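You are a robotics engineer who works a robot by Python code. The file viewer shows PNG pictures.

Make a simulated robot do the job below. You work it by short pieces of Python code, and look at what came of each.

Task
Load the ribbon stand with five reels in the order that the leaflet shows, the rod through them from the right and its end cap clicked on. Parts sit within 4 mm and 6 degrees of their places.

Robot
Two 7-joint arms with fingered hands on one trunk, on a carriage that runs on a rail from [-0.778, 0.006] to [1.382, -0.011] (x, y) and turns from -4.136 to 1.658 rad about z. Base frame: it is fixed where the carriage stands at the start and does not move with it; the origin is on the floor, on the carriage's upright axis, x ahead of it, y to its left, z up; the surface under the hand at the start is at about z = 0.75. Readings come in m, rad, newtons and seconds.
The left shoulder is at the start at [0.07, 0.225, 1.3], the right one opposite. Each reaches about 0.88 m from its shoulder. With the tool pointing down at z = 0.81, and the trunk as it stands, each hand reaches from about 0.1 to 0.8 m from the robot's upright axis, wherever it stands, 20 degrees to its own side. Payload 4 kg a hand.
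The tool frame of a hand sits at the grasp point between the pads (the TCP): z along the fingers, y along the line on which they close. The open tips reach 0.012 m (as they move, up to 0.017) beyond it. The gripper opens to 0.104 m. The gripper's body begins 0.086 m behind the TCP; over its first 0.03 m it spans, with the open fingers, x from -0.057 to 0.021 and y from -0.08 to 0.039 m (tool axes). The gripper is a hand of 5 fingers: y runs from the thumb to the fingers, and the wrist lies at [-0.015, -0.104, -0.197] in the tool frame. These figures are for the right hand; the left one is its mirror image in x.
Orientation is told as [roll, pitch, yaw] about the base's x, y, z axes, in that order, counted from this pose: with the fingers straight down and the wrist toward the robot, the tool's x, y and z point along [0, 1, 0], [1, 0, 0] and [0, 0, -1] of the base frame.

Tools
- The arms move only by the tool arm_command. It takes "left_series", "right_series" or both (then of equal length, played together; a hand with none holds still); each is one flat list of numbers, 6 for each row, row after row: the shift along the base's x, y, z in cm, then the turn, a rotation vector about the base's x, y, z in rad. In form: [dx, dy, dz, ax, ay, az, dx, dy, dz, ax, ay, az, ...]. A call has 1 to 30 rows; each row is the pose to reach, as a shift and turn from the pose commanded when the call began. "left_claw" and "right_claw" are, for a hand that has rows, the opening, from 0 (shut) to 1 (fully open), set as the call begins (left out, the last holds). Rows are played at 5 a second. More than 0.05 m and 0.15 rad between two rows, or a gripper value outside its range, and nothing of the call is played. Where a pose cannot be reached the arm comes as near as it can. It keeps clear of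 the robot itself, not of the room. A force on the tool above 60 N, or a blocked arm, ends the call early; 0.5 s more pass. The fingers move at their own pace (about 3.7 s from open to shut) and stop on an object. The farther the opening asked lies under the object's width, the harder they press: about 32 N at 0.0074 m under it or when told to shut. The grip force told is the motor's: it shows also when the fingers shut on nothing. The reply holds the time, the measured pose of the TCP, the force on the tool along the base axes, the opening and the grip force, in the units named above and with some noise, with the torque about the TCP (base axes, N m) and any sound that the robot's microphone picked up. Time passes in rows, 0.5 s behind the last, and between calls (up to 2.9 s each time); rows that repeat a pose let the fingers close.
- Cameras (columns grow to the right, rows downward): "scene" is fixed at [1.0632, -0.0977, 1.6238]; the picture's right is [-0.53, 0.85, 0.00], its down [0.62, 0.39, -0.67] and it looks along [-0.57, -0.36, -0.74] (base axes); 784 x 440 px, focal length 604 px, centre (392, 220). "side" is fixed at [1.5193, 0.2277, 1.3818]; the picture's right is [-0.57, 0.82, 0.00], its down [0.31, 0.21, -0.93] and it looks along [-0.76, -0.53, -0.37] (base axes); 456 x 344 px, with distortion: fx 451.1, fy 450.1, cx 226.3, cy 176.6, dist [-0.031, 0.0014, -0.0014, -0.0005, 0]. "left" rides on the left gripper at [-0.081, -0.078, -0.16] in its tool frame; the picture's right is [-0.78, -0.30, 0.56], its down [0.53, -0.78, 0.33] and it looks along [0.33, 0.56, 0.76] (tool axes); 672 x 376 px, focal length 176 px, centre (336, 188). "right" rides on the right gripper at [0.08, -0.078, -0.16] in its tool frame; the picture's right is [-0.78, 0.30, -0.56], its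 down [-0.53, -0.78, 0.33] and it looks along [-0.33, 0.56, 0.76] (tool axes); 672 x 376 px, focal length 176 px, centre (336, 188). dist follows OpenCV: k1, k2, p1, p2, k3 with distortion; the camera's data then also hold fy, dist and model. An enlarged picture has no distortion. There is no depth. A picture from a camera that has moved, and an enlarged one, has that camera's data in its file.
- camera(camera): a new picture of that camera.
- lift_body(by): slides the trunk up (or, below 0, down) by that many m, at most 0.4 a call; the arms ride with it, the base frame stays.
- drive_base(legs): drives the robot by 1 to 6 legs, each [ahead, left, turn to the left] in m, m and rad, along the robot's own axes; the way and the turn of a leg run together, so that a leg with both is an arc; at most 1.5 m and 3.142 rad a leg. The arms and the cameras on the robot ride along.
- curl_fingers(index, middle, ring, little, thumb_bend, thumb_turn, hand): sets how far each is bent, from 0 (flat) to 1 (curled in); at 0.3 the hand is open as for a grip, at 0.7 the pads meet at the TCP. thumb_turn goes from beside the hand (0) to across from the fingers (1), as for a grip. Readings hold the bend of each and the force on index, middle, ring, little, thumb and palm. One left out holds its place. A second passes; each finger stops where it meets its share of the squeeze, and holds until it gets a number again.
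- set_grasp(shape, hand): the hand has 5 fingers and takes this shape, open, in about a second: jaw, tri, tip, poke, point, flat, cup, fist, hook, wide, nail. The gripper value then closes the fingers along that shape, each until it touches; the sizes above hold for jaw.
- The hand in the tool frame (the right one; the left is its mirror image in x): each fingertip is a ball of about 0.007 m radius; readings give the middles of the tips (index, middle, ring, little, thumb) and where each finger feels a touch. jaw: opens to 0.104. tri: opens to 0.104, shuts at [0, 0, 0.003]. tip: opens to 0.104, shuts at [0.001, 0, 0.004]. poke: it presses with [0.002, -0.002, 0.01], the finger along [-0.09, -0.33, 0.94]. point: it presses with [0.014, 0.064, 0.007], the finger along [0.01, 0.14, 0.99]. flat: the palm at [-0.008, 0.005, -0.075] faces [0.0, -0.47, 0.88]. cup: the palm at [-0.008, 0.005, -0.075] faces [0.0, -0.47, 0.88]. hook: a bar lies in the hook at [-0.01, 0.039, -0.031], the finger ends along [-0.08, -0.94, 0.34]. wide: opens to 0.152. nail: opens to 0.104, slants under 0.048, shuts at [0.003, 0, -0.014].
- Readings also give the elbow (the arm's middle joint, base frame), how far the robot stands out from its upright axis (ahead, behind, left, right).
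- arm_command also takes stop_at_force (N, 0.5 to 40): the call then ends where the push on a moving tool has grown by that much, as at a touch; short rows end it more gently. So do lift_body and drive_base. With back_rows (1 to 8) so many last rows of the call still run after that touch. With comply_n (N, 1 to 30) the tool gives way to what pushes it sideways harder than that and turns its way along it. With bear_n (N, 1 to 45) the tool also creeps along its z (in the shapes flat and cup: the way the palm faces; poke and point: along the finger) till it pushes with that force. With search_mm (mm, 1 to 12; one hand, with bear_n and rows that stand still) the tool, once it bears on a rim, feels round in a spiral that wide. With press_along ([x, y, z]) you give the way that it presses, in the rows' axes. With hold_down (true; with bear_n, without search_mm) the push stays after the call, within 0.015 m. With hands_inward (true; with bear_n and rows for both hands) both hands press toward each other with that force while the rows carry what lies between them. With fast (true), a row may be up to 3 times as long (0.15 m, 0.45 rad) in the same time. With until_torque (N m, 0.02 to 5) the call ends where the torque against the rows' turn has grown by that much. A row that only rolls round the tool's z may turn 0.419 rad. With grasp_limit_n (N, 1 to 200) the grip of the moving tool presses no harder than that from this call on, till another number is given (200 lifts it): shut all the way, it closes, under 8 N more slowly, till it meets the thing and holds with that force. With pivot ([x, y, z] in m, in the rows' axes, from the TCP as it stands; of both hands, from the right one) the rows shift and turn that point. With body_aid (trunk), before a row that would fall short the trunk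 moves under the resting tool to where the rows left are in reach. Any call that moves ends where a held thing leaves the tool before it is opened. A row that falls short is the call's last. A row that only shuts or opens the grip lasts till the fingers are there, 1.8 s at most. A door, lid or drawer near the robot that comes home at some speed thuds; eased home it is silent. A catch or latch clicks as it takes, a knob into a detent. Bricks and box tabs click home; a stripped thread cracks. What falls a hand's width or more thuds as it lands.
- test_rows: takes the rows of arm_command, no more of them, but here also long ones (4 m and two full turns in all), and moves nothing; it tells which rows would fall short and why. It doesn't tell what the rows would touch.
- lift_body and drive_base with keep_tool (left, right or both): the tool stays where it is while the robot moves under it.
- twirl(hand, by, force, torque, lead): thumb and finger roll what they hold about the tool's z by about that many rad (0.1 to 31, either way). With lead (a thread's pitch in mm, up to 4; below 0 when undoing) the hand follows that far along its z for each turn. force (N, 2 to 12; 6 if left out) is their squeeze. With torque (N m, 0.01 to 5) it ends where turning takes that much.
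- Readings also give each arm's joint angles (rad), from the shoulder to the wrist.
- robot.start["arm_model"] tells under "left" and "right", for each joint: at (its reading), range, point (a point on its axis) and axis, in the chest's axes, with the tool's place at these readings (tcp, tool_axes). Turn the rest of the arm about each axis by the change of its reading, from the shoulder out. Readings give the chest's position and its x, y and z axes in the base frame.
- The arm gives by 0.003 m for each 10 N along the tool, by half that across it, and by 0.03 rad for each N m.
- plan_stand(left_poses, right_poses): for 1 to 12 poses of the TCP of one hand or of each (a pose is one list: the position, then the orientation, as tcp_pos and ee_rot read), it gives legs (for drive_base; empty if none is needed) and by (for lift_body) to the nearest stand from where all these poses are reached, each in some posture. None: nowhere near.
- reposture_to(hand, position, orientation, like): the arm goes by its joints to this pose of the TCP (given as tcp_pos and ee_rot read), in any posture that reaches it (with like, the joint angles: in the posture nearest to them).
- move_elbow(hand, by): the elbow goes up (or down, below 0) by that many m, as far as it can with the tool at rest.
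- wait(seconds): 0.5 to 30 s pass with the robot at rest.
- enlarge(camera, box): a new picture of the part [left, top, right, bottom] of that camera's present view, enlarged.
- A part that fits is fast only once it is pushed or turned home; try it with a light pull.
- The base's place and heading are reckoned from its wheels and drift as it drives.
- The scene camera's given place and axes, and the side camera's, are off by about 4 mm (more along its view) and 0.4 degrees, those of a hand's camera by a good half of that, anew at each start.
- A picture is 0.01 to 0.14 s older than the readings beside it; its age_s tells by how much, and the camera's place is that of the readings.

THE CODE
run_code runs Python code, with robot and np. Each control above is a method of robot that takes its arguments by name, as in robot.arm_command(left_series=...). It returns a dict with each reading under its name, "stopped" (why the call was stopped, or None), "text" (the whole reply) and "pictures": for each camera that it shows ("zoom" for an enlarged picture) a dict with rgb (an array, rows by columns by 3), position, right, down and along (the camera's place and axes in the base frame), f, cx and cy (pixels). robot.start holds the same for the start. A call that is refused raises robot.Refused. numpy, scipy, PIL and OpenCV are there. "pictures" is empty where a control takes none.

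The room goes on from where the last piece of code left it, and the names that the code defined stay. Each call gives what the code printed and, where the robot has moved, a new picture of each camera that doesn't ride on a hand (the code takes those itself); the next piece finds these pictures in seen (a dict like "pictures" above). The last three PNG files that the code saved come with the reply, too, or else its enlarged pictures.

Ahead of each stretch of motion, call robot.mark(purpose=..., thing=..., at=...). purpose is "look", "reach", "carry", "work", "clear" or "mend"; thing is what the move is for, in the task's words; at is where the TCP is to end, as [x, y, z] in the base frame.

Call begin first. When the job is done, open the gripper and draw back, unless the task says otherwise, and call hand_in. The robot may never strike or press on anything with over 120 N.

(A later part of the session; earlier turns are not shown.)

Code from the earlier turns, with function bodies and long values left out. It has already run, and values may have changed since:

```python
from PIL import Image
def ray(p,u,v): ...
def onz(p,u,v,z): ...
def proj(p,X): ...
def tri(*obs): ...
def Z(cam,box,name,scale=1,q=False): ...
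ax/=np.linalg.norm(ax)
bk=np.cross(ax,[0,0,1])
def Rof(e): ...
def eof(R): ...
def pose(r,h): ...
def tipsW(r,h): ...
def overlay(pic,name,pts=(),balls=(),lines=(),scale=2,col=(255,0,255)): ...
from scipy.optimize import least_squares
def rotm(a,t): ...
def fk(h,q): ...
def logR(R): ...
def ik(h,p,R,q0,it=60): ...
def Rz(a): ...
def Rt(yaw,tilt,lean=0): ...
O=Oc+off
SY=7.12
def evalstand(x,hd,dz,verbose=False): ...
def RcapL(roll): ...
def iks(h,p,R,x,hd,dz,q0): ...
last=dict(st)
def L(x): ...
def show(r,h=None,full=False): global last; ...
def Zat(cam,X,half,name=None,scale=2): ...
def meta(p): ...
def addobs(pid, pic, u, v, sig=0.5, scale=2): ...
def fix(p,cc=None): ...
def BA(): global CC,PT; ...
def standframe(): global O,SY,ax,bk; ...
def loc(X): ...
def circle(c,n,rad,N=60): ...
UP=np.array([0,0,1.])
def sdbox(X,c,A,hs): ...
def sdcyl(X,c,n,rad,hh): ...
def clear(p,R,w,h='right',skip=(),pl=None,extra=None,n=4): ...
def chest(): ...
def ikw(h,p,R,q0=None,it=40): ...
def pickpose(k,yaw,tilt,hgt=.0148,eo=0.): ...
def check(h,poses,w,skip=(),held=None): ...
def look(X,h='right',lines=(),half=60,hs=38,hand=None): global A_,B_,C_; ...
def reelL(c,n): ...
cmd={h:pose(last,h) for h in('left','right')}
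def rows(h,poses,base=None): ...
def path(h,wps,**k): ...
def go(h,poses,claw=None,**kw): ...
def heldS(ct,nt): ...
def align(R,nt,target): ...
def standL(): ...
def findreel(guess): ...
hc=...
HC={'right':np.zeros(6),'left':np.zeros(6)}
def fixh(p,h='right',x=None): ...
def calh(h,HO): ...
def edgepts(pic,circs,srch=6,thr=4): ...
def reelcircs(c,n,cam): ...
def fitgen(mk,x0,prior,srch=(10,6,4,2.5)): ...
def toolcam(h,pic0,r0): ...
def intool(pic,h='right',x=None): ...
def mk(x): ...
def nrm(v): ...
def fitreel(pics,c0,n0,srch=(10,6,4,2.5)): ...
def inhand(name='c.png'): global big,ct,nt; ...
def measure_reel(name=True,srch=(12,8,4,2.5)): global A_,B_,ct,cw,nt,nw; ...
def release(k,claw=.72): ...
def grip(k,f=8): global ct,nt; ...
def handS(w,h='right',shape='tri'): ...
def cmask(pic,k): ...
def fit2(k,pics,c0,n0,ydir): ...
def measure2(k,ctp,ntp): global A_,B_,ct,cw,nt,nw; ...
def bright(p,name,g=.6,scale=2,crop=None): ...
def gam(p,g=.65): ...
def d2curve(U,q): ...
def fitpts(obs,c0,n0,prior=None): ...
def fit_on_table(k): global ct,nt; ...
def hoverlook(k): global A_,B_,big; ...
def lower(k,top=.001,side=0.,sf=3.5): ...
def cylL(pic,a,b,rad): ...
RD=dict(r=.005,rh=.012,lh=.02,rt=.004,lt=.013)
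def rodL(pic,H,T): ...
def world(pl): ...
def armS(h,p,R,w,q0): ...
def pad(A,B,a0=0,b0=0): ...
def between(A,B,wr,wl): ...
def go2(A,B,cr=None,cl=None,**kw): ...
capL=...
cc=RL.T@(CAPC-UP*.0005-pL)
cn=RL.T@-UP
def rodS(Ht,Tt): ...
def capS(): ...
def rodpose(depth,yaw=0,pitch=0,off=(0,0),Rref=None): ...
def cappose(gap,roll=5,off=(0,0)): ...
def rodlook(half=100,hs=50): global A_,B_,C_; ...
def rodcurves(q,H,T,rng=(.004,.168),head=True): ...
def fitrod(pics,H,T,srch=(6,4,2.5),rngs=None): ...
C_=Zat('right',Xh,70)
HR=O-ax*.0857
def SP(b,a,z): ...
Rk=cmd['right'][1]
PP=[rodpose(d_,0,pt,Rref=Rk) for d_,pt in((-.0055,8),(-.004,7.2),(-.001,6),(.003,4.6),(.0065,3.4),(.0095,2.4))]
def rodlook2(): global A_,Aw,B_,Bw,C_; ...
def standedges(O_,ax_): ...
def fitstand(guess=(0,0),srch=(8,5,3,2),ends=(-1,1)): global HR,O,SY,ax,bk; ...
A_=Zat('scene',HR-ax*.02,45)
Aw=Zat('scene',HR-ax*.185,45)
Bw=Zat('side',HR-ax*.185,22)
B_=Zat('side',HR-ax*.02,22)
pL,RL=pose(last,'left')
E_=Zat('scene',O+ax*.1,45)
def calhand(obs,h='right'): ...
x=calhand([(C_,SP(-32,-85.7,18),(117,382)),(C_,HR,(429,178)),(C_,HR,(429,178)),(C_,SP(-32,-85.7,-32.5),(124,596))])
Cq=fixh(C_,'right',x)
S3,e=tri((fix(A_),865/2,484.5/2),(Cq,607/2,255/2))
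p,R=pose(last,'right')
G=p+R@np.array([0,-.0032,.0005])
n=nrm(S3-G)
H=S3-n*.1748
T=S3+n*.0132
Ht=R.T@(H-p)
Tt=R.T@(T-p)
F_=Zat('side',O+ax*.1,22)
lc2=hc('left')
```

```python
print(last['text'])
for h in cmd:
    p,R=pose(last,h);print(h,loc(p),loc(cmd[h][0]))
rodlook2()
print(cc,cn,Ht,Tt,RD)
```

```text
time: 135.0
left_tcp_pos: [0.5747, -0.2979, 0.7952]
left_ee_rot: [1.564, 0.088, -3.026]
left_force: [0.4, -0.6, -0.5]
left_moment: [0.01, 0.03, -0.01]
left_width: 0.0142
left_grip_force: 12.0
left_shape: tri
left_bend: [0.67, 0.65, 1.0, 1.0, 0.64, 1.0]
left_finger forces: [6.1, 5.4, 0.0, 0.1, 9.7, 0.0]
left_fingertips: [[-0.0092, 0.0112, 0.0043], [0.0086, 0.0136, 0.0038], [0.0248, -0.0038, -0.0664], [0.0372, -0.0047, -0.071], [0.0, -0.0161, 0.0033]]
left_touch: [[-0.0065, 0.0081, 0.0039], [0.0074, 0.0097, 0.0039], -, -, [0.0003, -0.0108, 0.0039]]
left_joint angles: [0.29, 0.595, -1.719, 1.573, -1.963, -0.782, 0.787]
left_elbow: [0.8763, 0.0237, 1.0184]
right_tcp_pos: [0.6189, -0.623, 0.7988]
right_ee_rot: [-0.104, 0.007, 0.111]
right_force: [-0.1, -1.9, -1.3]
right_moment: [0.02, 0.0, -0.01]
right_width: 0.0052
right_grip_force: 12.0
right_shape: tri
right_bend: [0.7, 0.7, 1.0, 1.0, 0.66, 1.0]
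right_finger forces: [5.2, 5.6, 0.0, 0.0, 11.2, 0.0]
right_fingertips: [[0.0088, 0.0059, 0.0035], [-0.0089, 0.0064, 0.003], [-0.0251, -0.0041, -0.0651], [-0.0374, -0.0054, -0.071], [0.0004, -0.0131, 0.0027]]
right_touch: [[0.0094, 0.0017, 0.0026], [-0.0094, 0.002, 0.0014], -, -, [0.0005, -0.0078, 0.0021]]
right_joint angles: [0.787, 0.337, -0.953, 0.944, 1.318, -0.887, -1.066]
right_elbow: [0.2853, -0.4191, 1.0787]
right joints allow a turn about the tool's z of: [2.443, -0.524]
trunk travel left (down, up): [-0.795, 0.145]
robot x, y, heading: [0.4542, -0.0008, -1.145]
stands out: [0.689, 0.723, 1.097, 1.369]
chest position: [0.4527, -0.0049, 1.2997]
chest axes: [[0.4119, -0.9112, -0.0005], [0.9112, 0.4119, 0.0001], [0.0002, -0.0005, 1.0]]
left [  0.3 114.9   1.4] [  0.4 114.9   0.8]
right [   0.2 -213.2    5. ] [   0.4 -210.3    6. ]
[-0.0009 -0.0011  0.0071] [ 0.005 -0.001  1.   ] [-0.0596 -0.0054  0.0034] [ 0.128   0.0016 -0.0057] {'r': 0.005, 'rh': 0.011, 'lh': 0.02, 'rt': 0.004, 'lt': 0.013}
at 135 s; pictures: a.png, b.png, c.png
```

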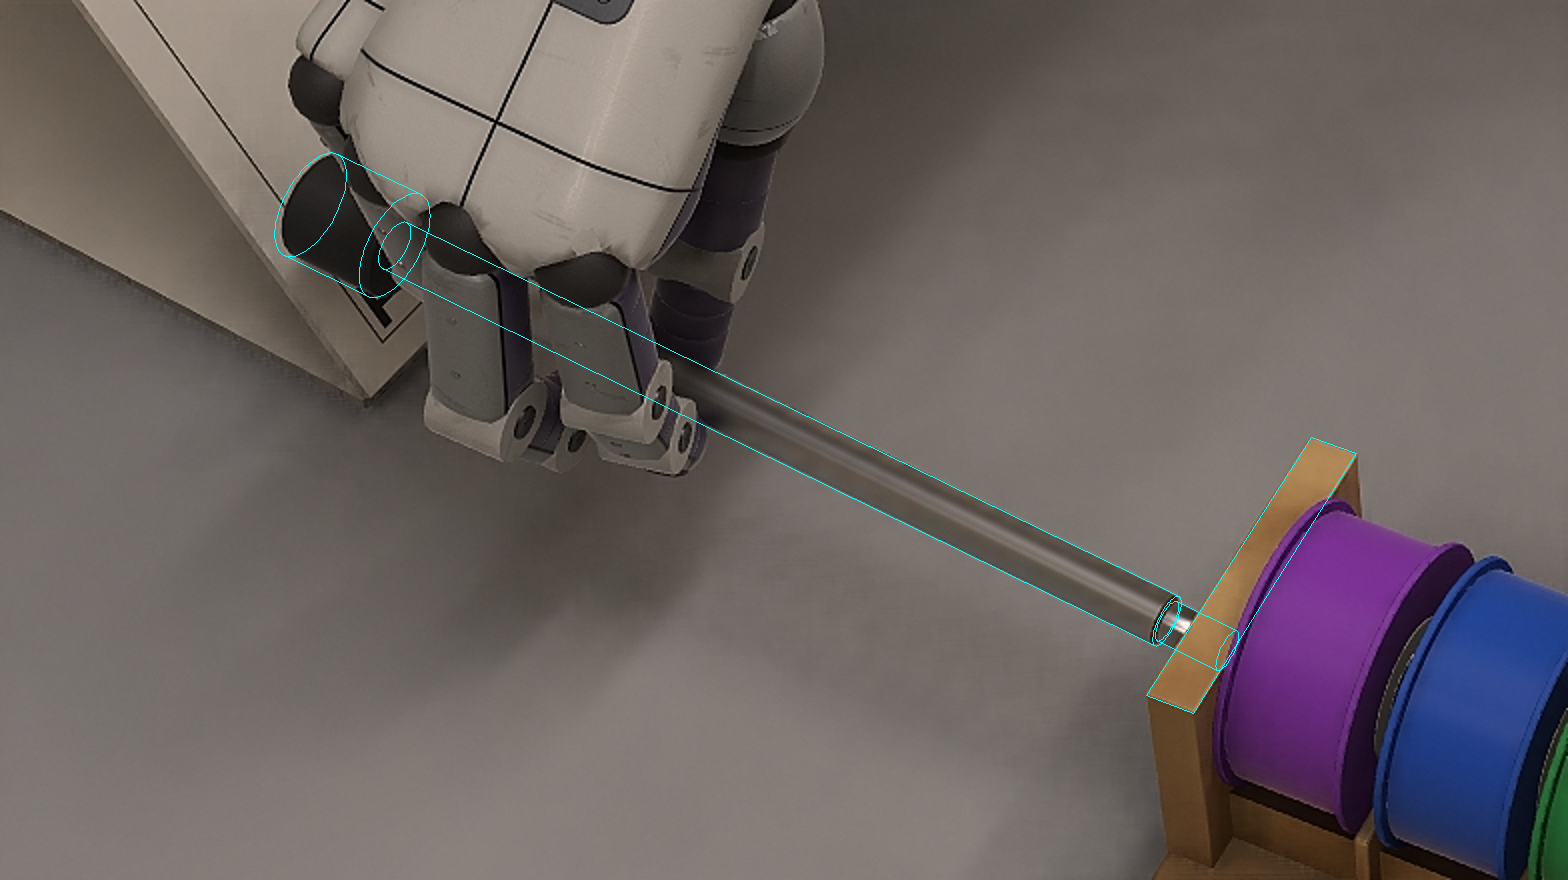

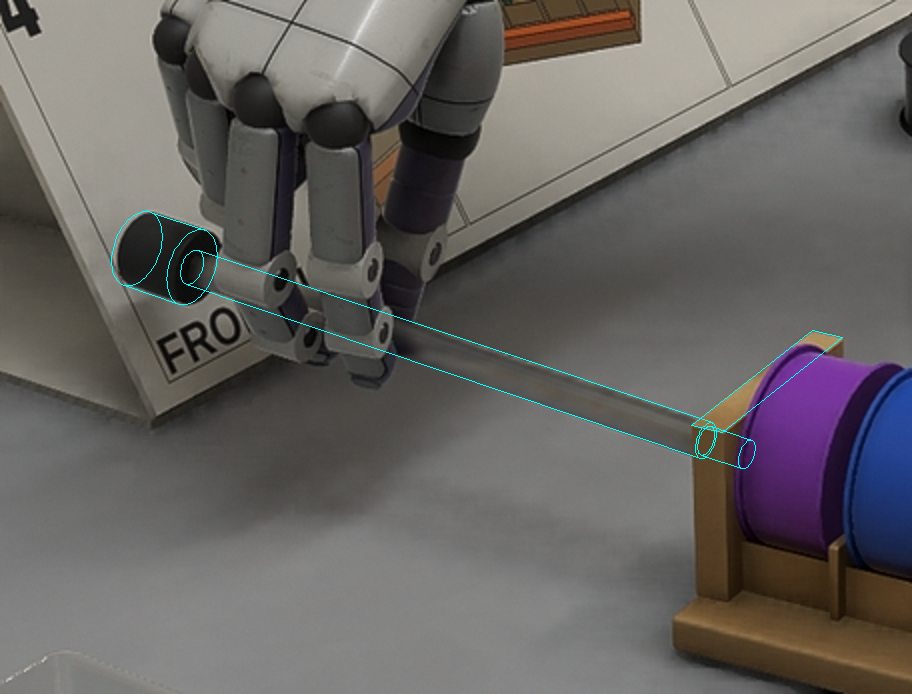

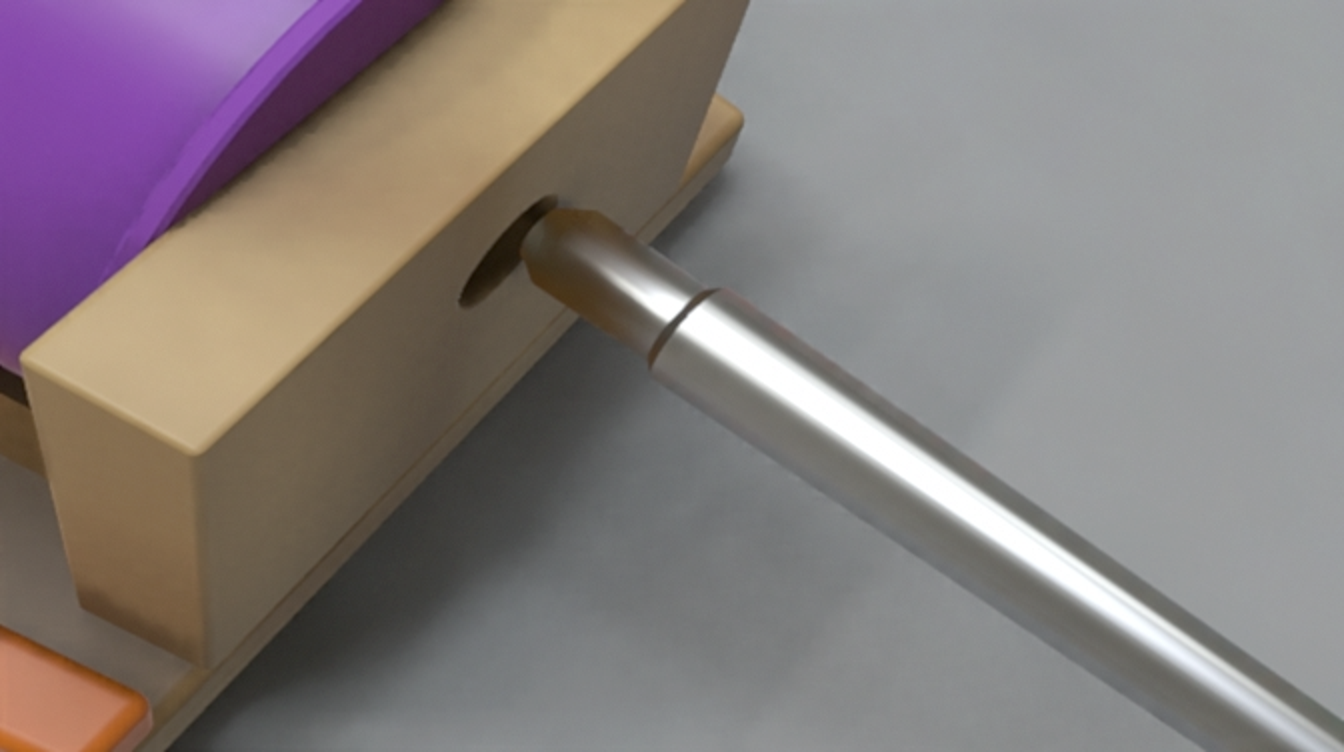

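```python
p,R=pose(last,'left');pc=p+R@cc;n=R@cn
pc2=pc-bk*.003+UP*.0015
E_=Zat('scene',pc,50);F_=Zat('side',pc,26);G_=Zat('left',pc,70)
overlay(fix(E_),'a.png',lines=capL(fix(E_),pc2,n)+standL()[:2]+[circle(O+ax*.0857,ax,.006)])
overlay(fix(F_),'b.png',lines=capL(fix(F_),pc2,n)+standL()[:2]+[circle(O+ax*.0857,ax,.006)])
bright(G_,'c.png',.8)
print(loc(pc),loc(pc2))
```

```text
[  1.4 107.8   0.6] [ -1.6 107.8   2.1]
at 135 s; pictures: a.png, b.png, c.png
```

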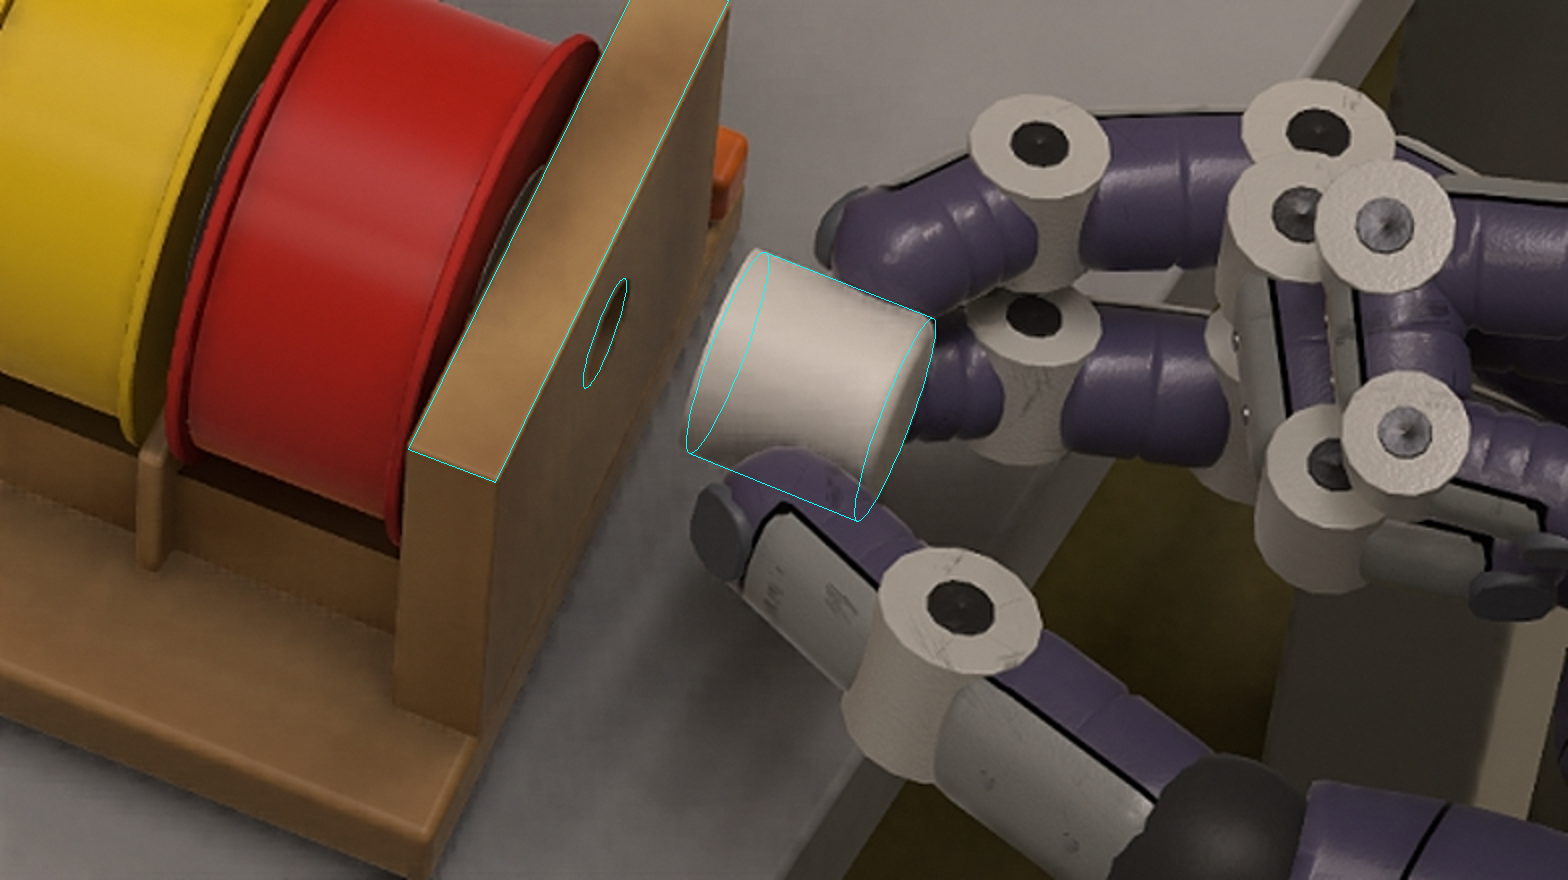

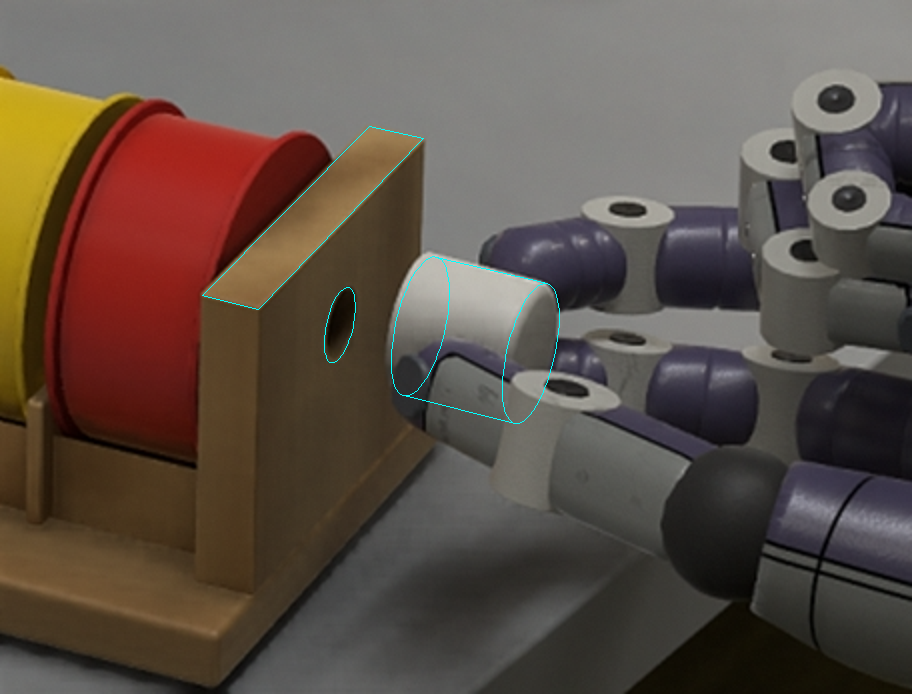

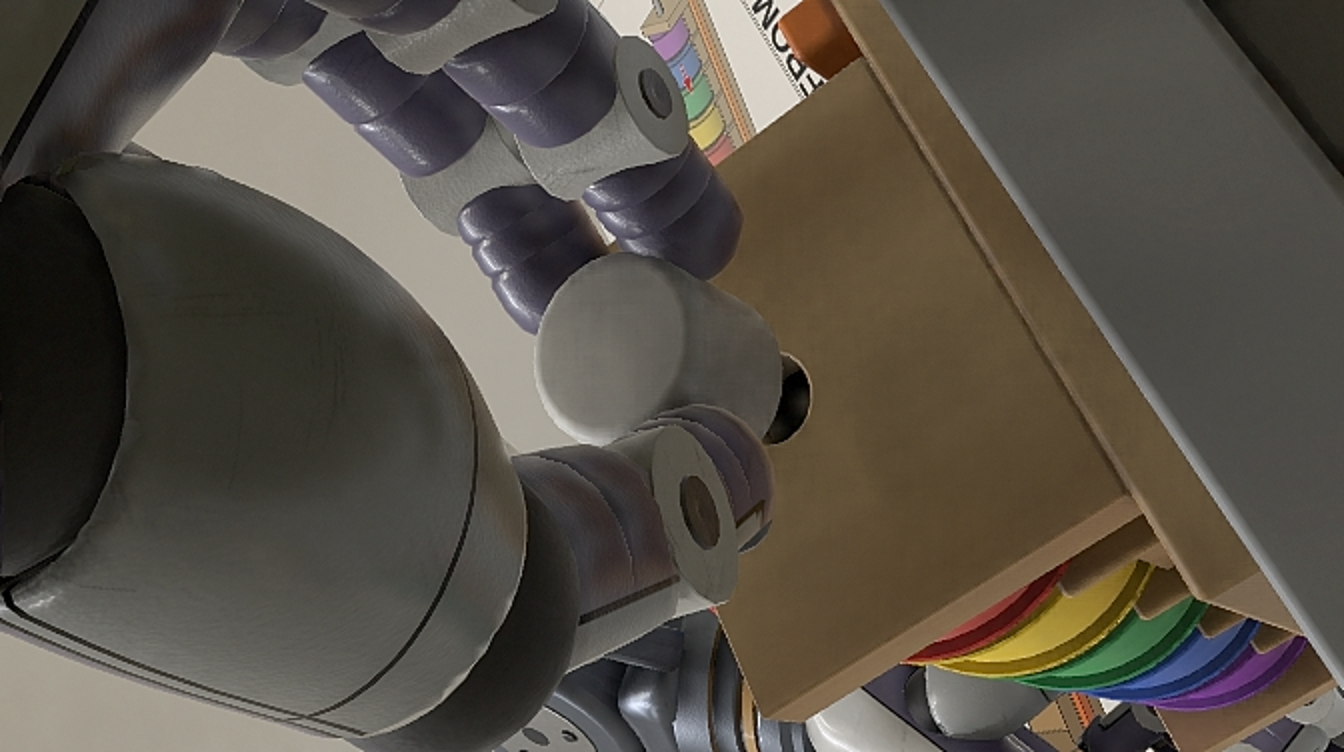

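```python
p,R=pose(last,'left');cc=R.T@(pc2-ax*.0003-p);print(cc)
pr,Rr=pose(last,'right')
w1=(pr-ax*.002,Rr)
w2=rodpose(-.002,0,2.5,(0,0),Rref=Rr)
PR=path('right',[w1,w2],step=.002,astep=.012)
PL=path('left',[cappose(.005,5,(0,.016)),cappose(.0005,5,(0,.0175))],step=.004,astep=.02)
print(len(PR),len(PL),loc(w2[0]),loc(PL[-1][0]))
PR,PL=pad(PR,PL)
for a in PR: print(loc(a[0]+a[1]@Tt),loc(a[0]+a[1]@Ht))
check('right',PR,.005,held=rodS(Ht,Tt));check('left',PL,.014,held=capS())
```

```text
[0.0009 0.0017 0.0075]
10 8 [   3.2 -215.7    6.1] [  1.8 103.   16.8]
[  4.9 -83.2  -1.5] [  -6.5 -270.6    8.5]
[  4.8 -84.8  -1.9] [  -6.7 -272.2    8.3]
[  4.7 -86.6  -2.4] [  -6.8 -274.     8. ]
[  4.1 -87.3  -2.5] [  -6.2 -274.8    7.8]
[  3.1 -87.4  -2.2] [  -5.1 -274.9    7.7]
[  2.2 -87.4  -1.8] [  -4.  -275.1    7.7]
[  1.3 -87.5  -1.3] [  -2.8 -275.2    7.7]
[  0.6 -87.6  -0.7] [  -1.4 -275.4    7.9]
[  0.2 -87.7  -0.2] [  -0.4 -275.5    8.1]
[ -0.  -87.7   0. ] [  -0.  -275.5    8.2]
10 rows; nearest [((-2.8, 'wallR', 24), 0), ((-1.2, 'wallR', 24), 1), ((0.6, 'wallR', 24), 2), ((1.3, 'wallR', 24), 3)] q [ 0.81  0.3  -0.92  0.87  1.34 -0.95 -1.17]
every row is in reach
10 rows; nearest [((-0.0, 'wallL', 23), 7), ((-0.0, 'wallL', 23), 8), ((-0.0, 'wallL', 23), 9), ((1.0, 'wallL', 23), 6)] q [ 0.28  0.61 -1.66  1.63 -1.94 -0.73  0.75]
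every row is in reach
at 135 s; pictures: scene, side
```

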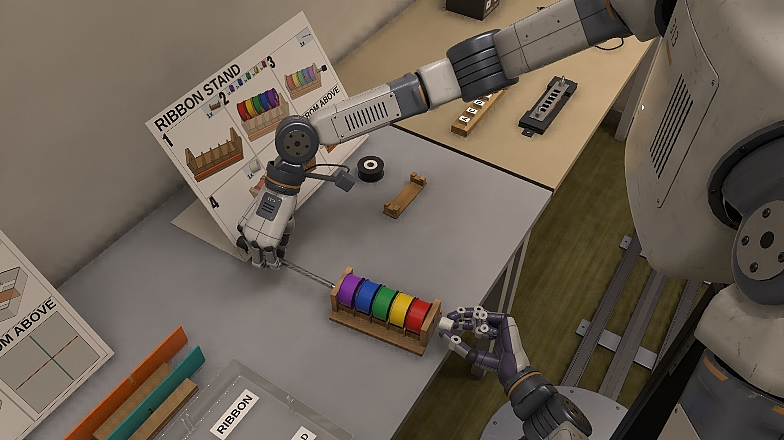

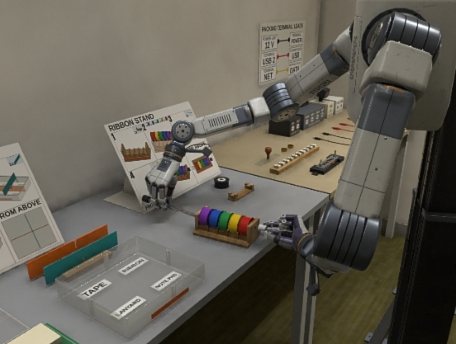

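```python
robot.mark(purpose='mend',thing='rod',at=L(PR[-1][0]))
r=go2(PR,PL)
rodlook2()
```

```text
t 137.2 stopped None ['left_touch: [[-0.0059, 0.0069, 0.0038], [0.007, 0.0086, 0.0029], -, -, [0.001, -0.0116, 0.0032]]', 'right_touch: [[0.0088, 0.0001, 0.0019], [-0.009, 0.0008, 0.0022], -, -, [0.0005, -0.0077, 0.001]]']
  left {'tcp_pos': [0.5775, -0.3085, 0.8102], 'ee_rot': [1.564, 0.087, -3.008], 'force': [-0.3, 1.3, 0.0], 'moment': [-0.03, 0.0, -0.03], 'width': 0.0149, 'grip_force': 12.2, 'bend': [0.68, 0.65, 1.0, 1.0, 0.63, 1.0], 'finger forces': [7.0, 5.3, 0.1, 0.2, 10.3, 0.0], 'fingertips': [[-0.0086, 0.0111, 0.0034], [0.0076, 0.0136, 0.0034], [0.0248, -0.0038, -0.0664], [0.0372, -0.0047, -0.071], [0.0, -0.0161, 0.0033]], 'touch': [[-0.0059, 0.0069, 0.0038], [0.007, 0.0086, 0.0029], None, None, [0.001, -0.0116, 0.0032]], 'joint angles': [0.293, 0.609, -1.684, 1.628, -1.918, -0.744, 0.74]}
  right {'tcp_pos': [0.6231, -0.6259, 0.7987], 'ee_rot': [-0.088, 0.011, 0.169], 'force': [0.5, -0.1, -1.2], 'moment': [0.02, 0.03, 0.01], 'width': 0.0041, 'grip_force': 11.7, 'bend': [0.7, 0.7, 1.0, 1.0, 0.66, 1.0], 'finger forces': [4.9, 5.6, 0.1, 0.1, 10.7, 0.1], 'fingertips': [[0.0088, 0.0059, 0.0035], [-0.0089, 0.0064, 0.003], [-0.0251, -0.0041, -0.0651], [-0.0374, -0.0054, -0.071], [0.0004, -0.0131, 0.0027]], 'touch': [[0.0088, 0.0001, 0.0019], [-0.009, 0.0008, 0.0022], None, None, [0.0005, -0.0077, 0.001]], 'joint angles': [0.82, 0.298, -0.939, 0.85, 1.37, -0.937, -1.18]}
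  lag left [-0.3  1.  -0.4] [ 0.0017  0.0005 -0.0009]
  lag right [ 0.8 -0.8 -1.1] [ 0.0033  0.002  -0.0034]
at 137 s; pictures: scene, side, a.png, b.png, c.png
```

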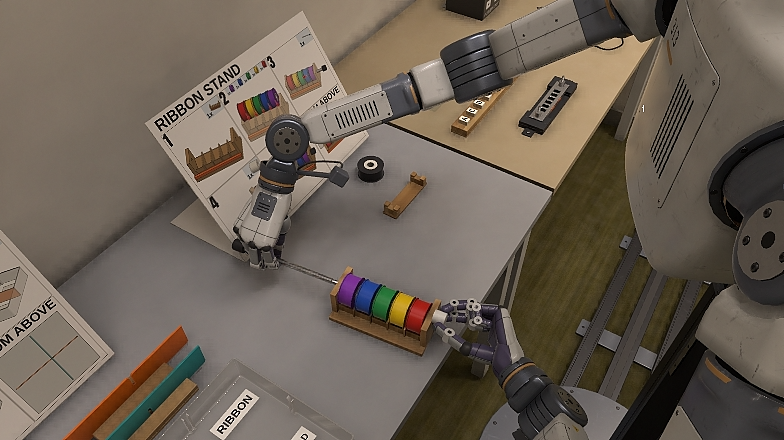

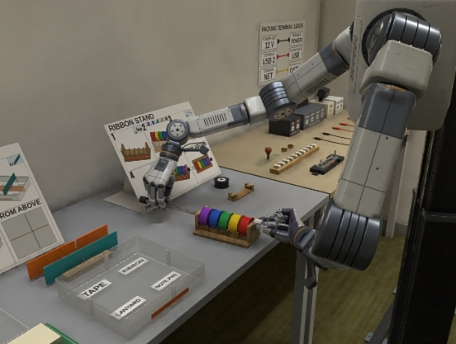

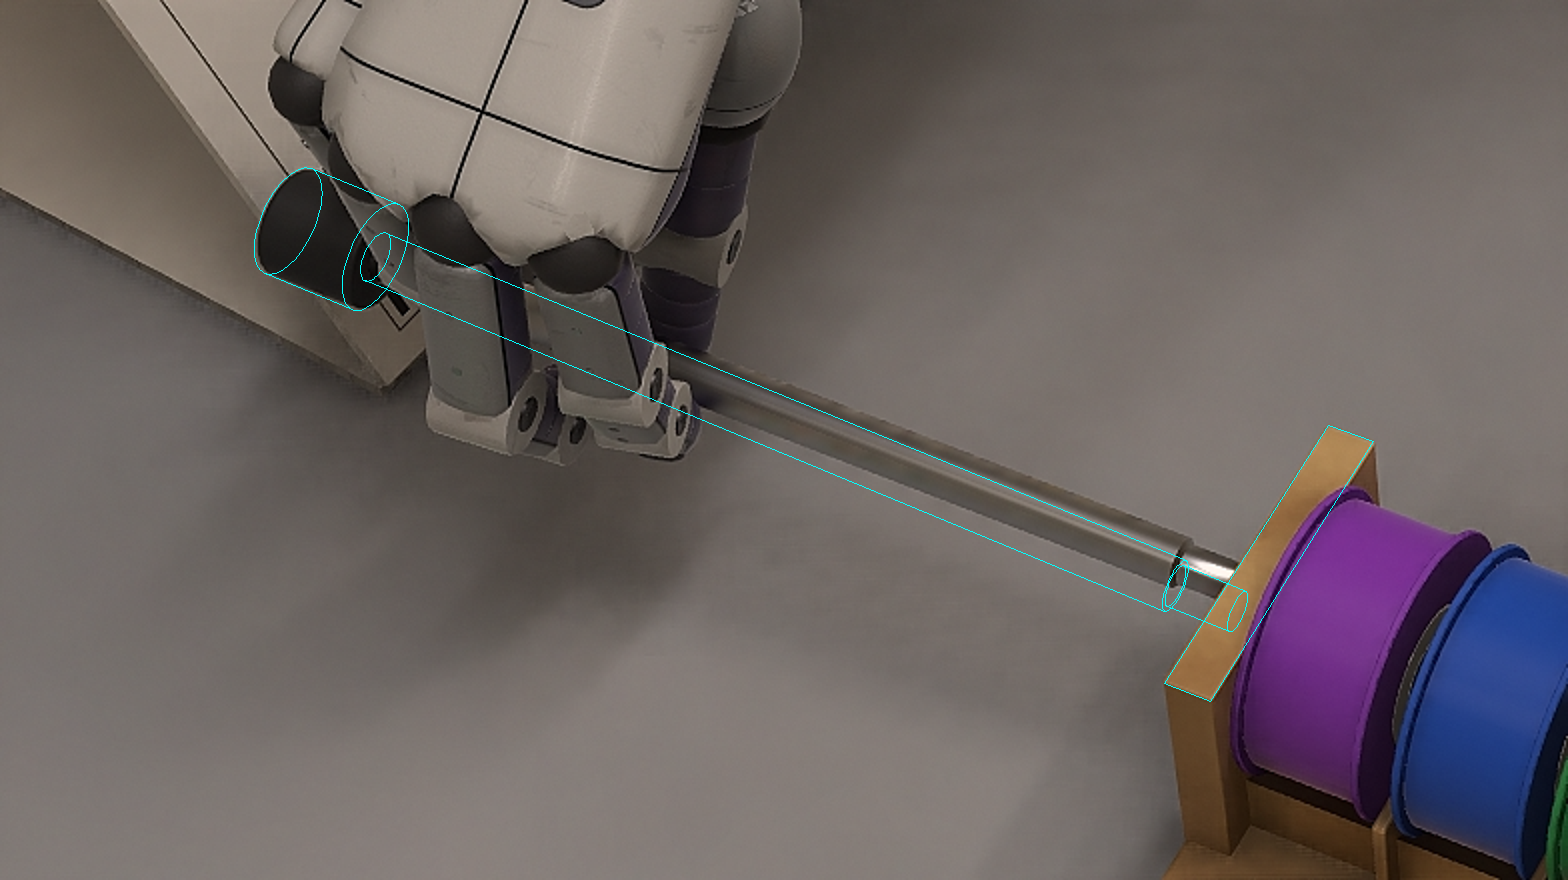

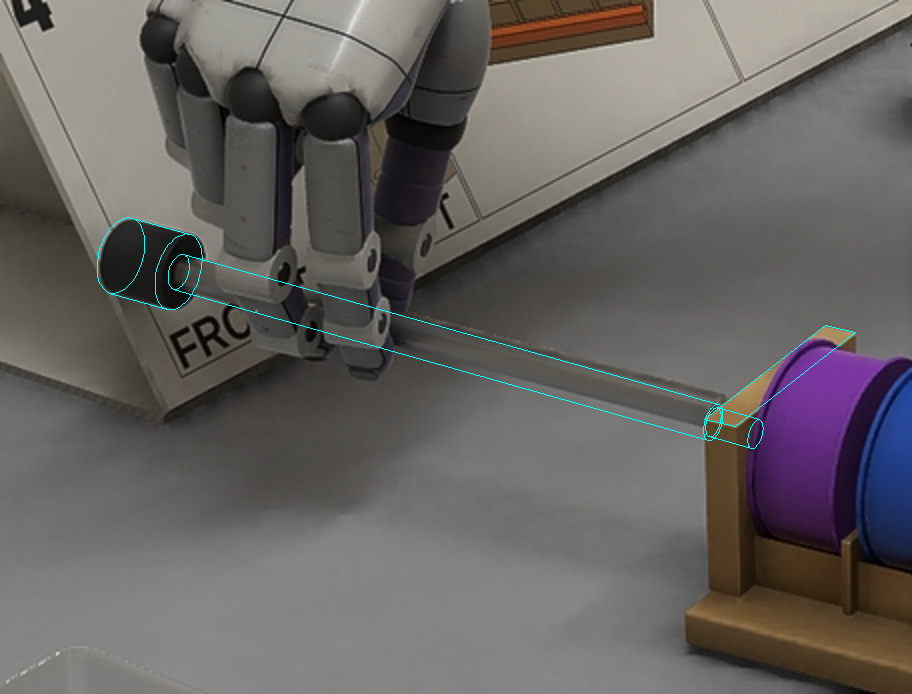

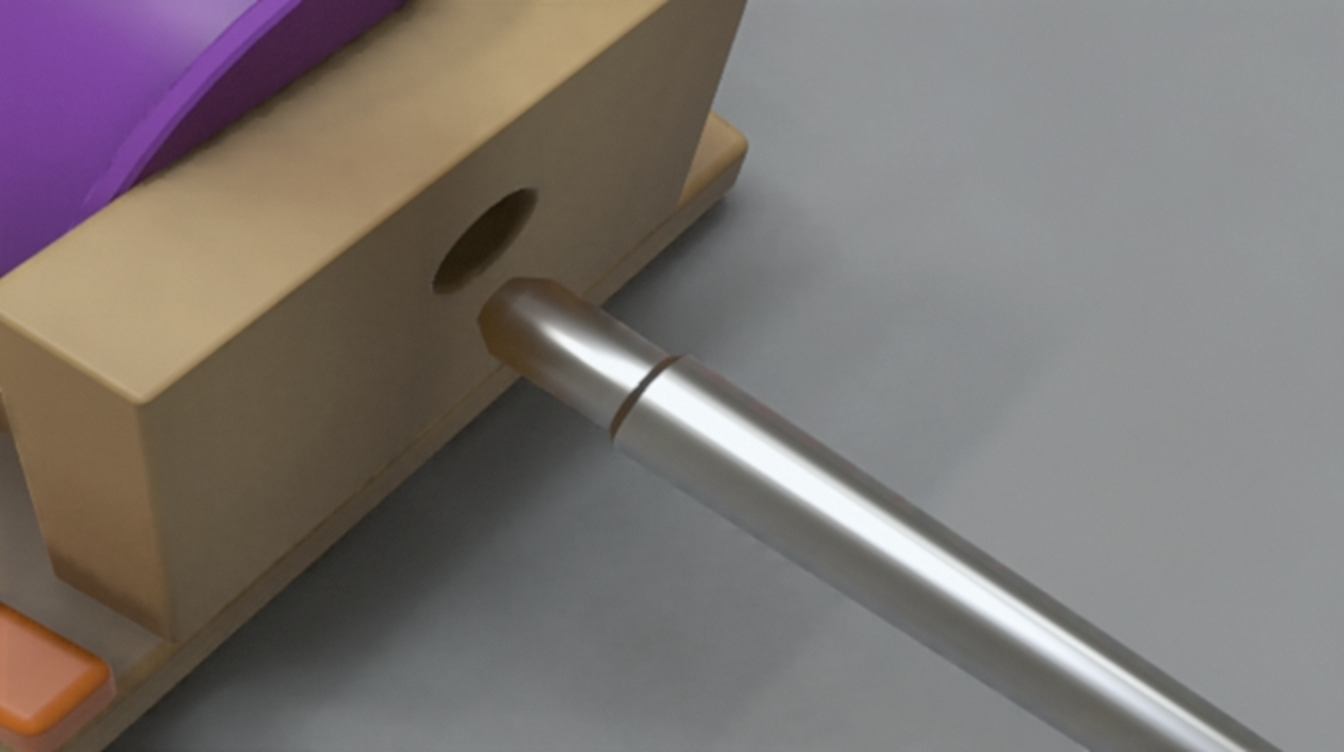

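```python
xh=calhand([(C_,SP(-32,-85.7,18),np.array([143,405])),(C_,HR,np.array([485,241]))])
Cf=fixh(C_,'right',xh)
S,res=tri((Cf,650.5/2,398/2),(fix(A_),1179/2,563.5/2));print(loc(S),res)
p,R=pose(last,'right');H=p+R@Ht;print(loc(H),loc(p))
# head end from scene/side
Hh=H+bk*.001
n=nrm(S-Hh);T=S+n*(.0132+.0008);H=T-n*.188
print(loc(T),loc(H))
overlay(fix(A_),'a.png',lines=rodL(fix(A_),H,T)+standL()[:2]);overlay(fix(B_),'b.png',lines=rodL(fix(B_),H,T)+standL()[:2])
overlay(Cf,'c.png',lines=rodL(Cf,H,T)+standL()[:1]+[circle(HR,ax,.006),circle(T,n,.00275)])
```

```text
handcam [ 0.0018  0.0014  0.0046 -0.003  -0.0028 -0.004 ] [-0.4  0.1  0.5 -0.1  0.5  0.2 -0.6 -0.1  0.5  0.3]
[  -3.3 -102.7    0.8] [0.00040895372565282417, 0.0004089537256527116]
[   0.5 -276.4    6.9] [   3.9 -216.6    4.9]
[ -3.7 -88.7   0.3] [   1.5 -276.5    6.9]
at 137 s; pictures: a.png, b.png, c.png
```

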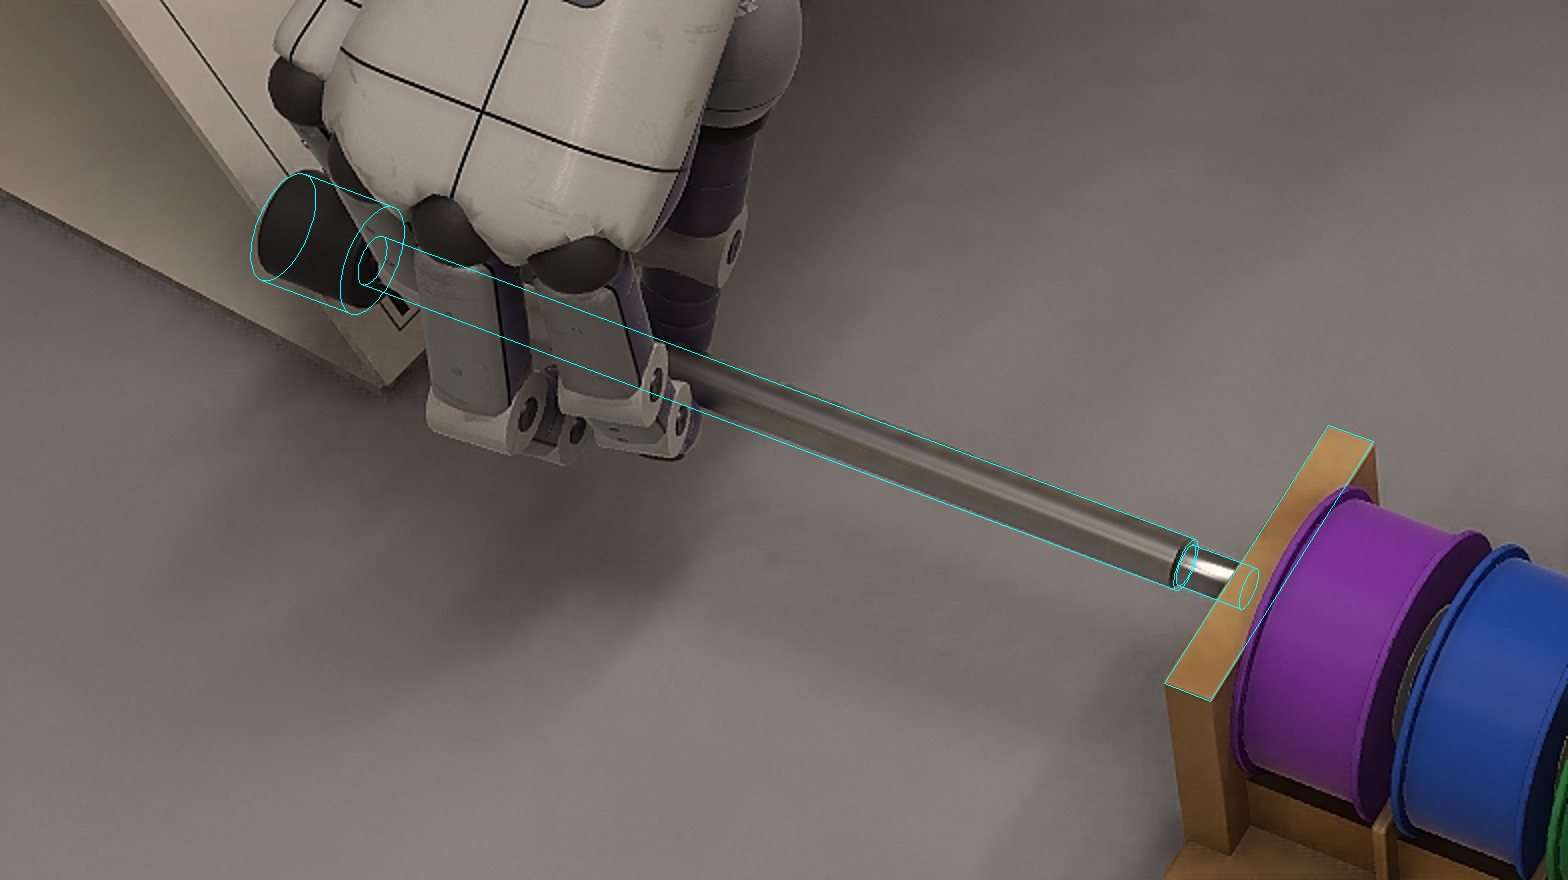

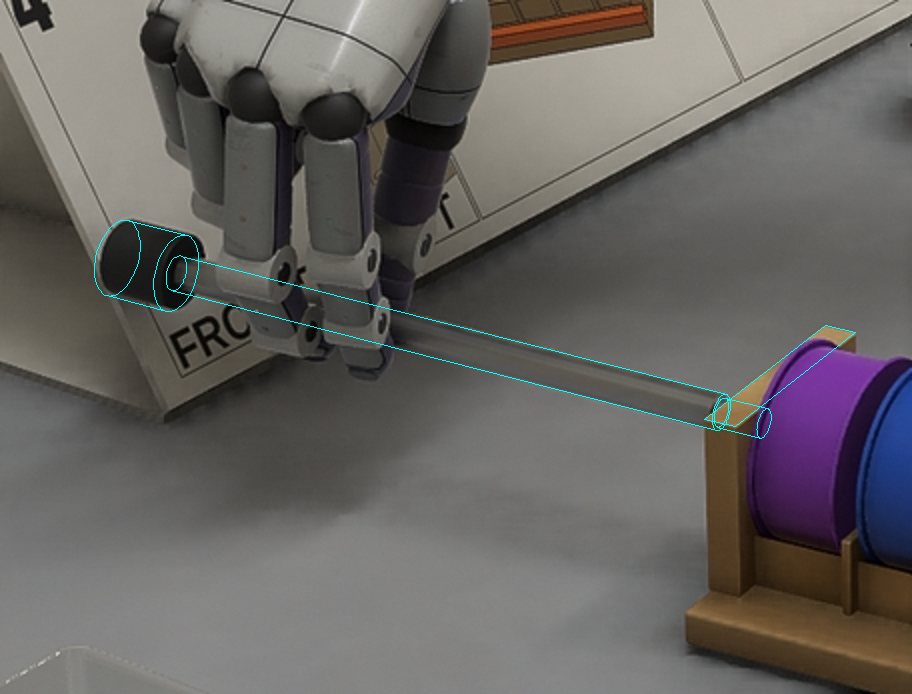

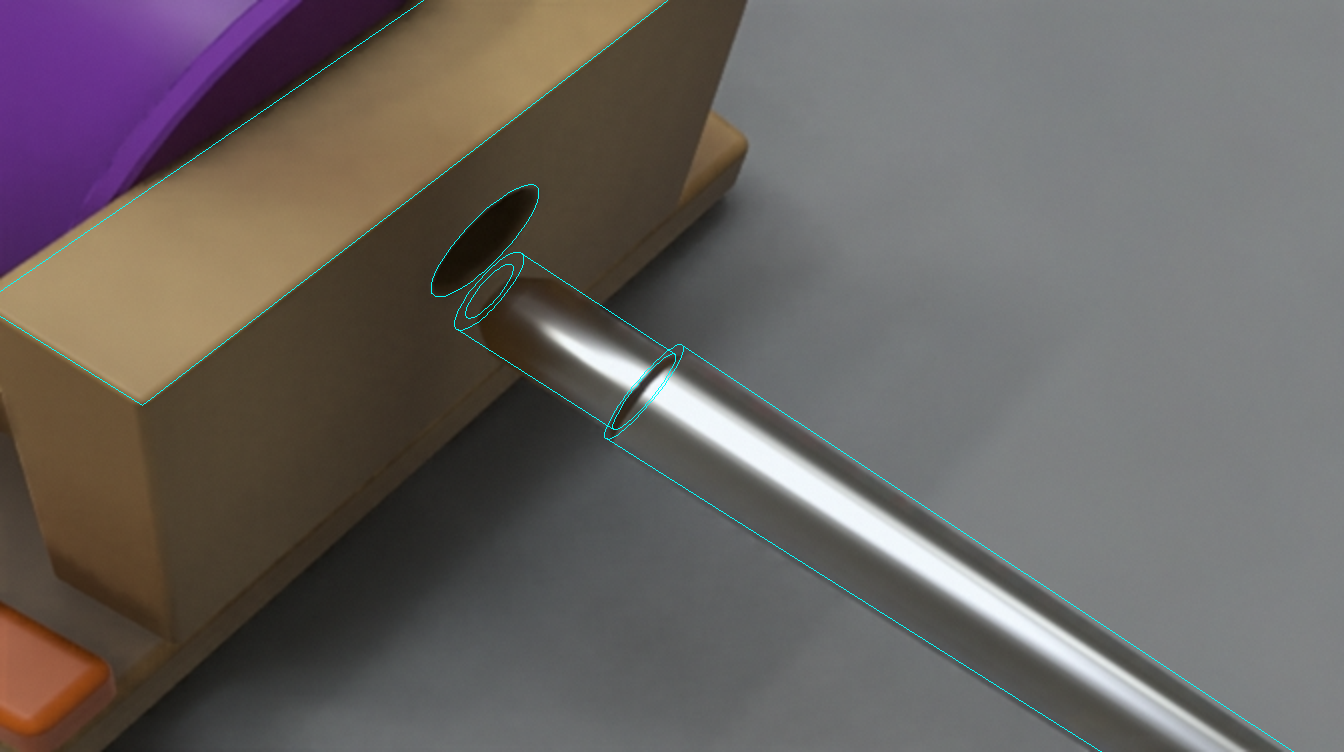

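```python
p,R=pose(last,'right')
T=SP(-3.7,-89.2,0.2);H=SP(0.7,-276.3,6.9);Ht=R.T@(H-p);Tt=R.T@(T-p);print(Ht,Tt)
dz=(0,.0008)
PR=path('right',[rodpose(-.002,0.3,2,dz,Rref=R),rodpose(.009,0.3,1.6,dz,Rref=R)],step=.002,astep=.008)
for a in PR: print(loc(a[0]+a[1]@Tt),loc(a[0]+a[1]@Ht))
robot.mark(purpose='work',thing='rod',at=L(PR[-1][0]))
r=go('right',PR,stop_at_force=3.5)
rodlook2()
```

```text
[-0.0595 -0.0052  0.0033] [ 0.1275 -0.0033 -0.0065]
[ -3.9 -88.3   0.9] [   0.4 -275.4    8.1]
[ -2.2 -88.2   0.8] [   0.9 -275.3    7.8]
[ -0.6 -87.9   0.8] [   1.1 -275.     7.5]
[  0.1 -86.7   0.8] [   1.1 -273.8    7. ]
[  0.3 -84.7   0.7] [   1.3 -271.9    6.7]
[  0.3 -82.7   0.7] [   1.3 -269.9    6.5]
[  0.3 -80.7   0.8] [   1.3 -267.9    6.3]
[  0.2 -78.7   0.8] [   1.2 -265.9    6.2]
[  0.1 -77.3   0.8] [   1.  -264.5    6.1]
[  0.  -76.7   0.8] [   1.  -263.9    6. ]
t 139.6 stopped None ['left_touch: [[-0.0063, 0.0075, 0.0044], [0.0072, 0.009, 0.0041], -, -, [-0.0001, -0.0107, 0.0039]]', 'right_touch: [[0.0092, 0.0012, 0.0026], [-0.0086, 0.0018, 0.0025], -, -, [0.0001, -0.0083, 0.0026]]']
  right {'tcp_pos': [0.6232, -0.6152, 0.7984], 'ee_rot': [-0.078, 0.012, 0.152], 'force': [-0.1, 0.8, -1.5], 'moment': [0.03, -0.01, 0.0], 'width': 0.0041, 'grip_force': 12.4, 'bend': [0.7, 0.7, 1.0, 1.0, 0.66, 1.0], 'finger forces': [4.8, 5.4, 0.0, 0.1, 10.5, 0.0], 'fingertips': [[0.0088, 0.0059, 0.0035], [-0.0089, 0.0064, 0.003], [-0.0251, -0.0041, -0.0651], [-0.0374, -0.0054, -0.071], [0.0004, -0.0131, 0.0027]], 'touch': [[0.0092, 0.0012, 0.0026], [-0.0086, 0.0018, 0.0025], None, None, [0.0001, -0.0083, 0.0026]], 'joint angles': [0.798, 0.316, -0.949, 0.913, 1.339, -0.927, -1.107]}
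  lag mm [ 0.4 -1.7  0.1] rad [0.0019 0.002  0.0012]
at 140 s; pictures: scene, side, a.png, b.png, c.png
```

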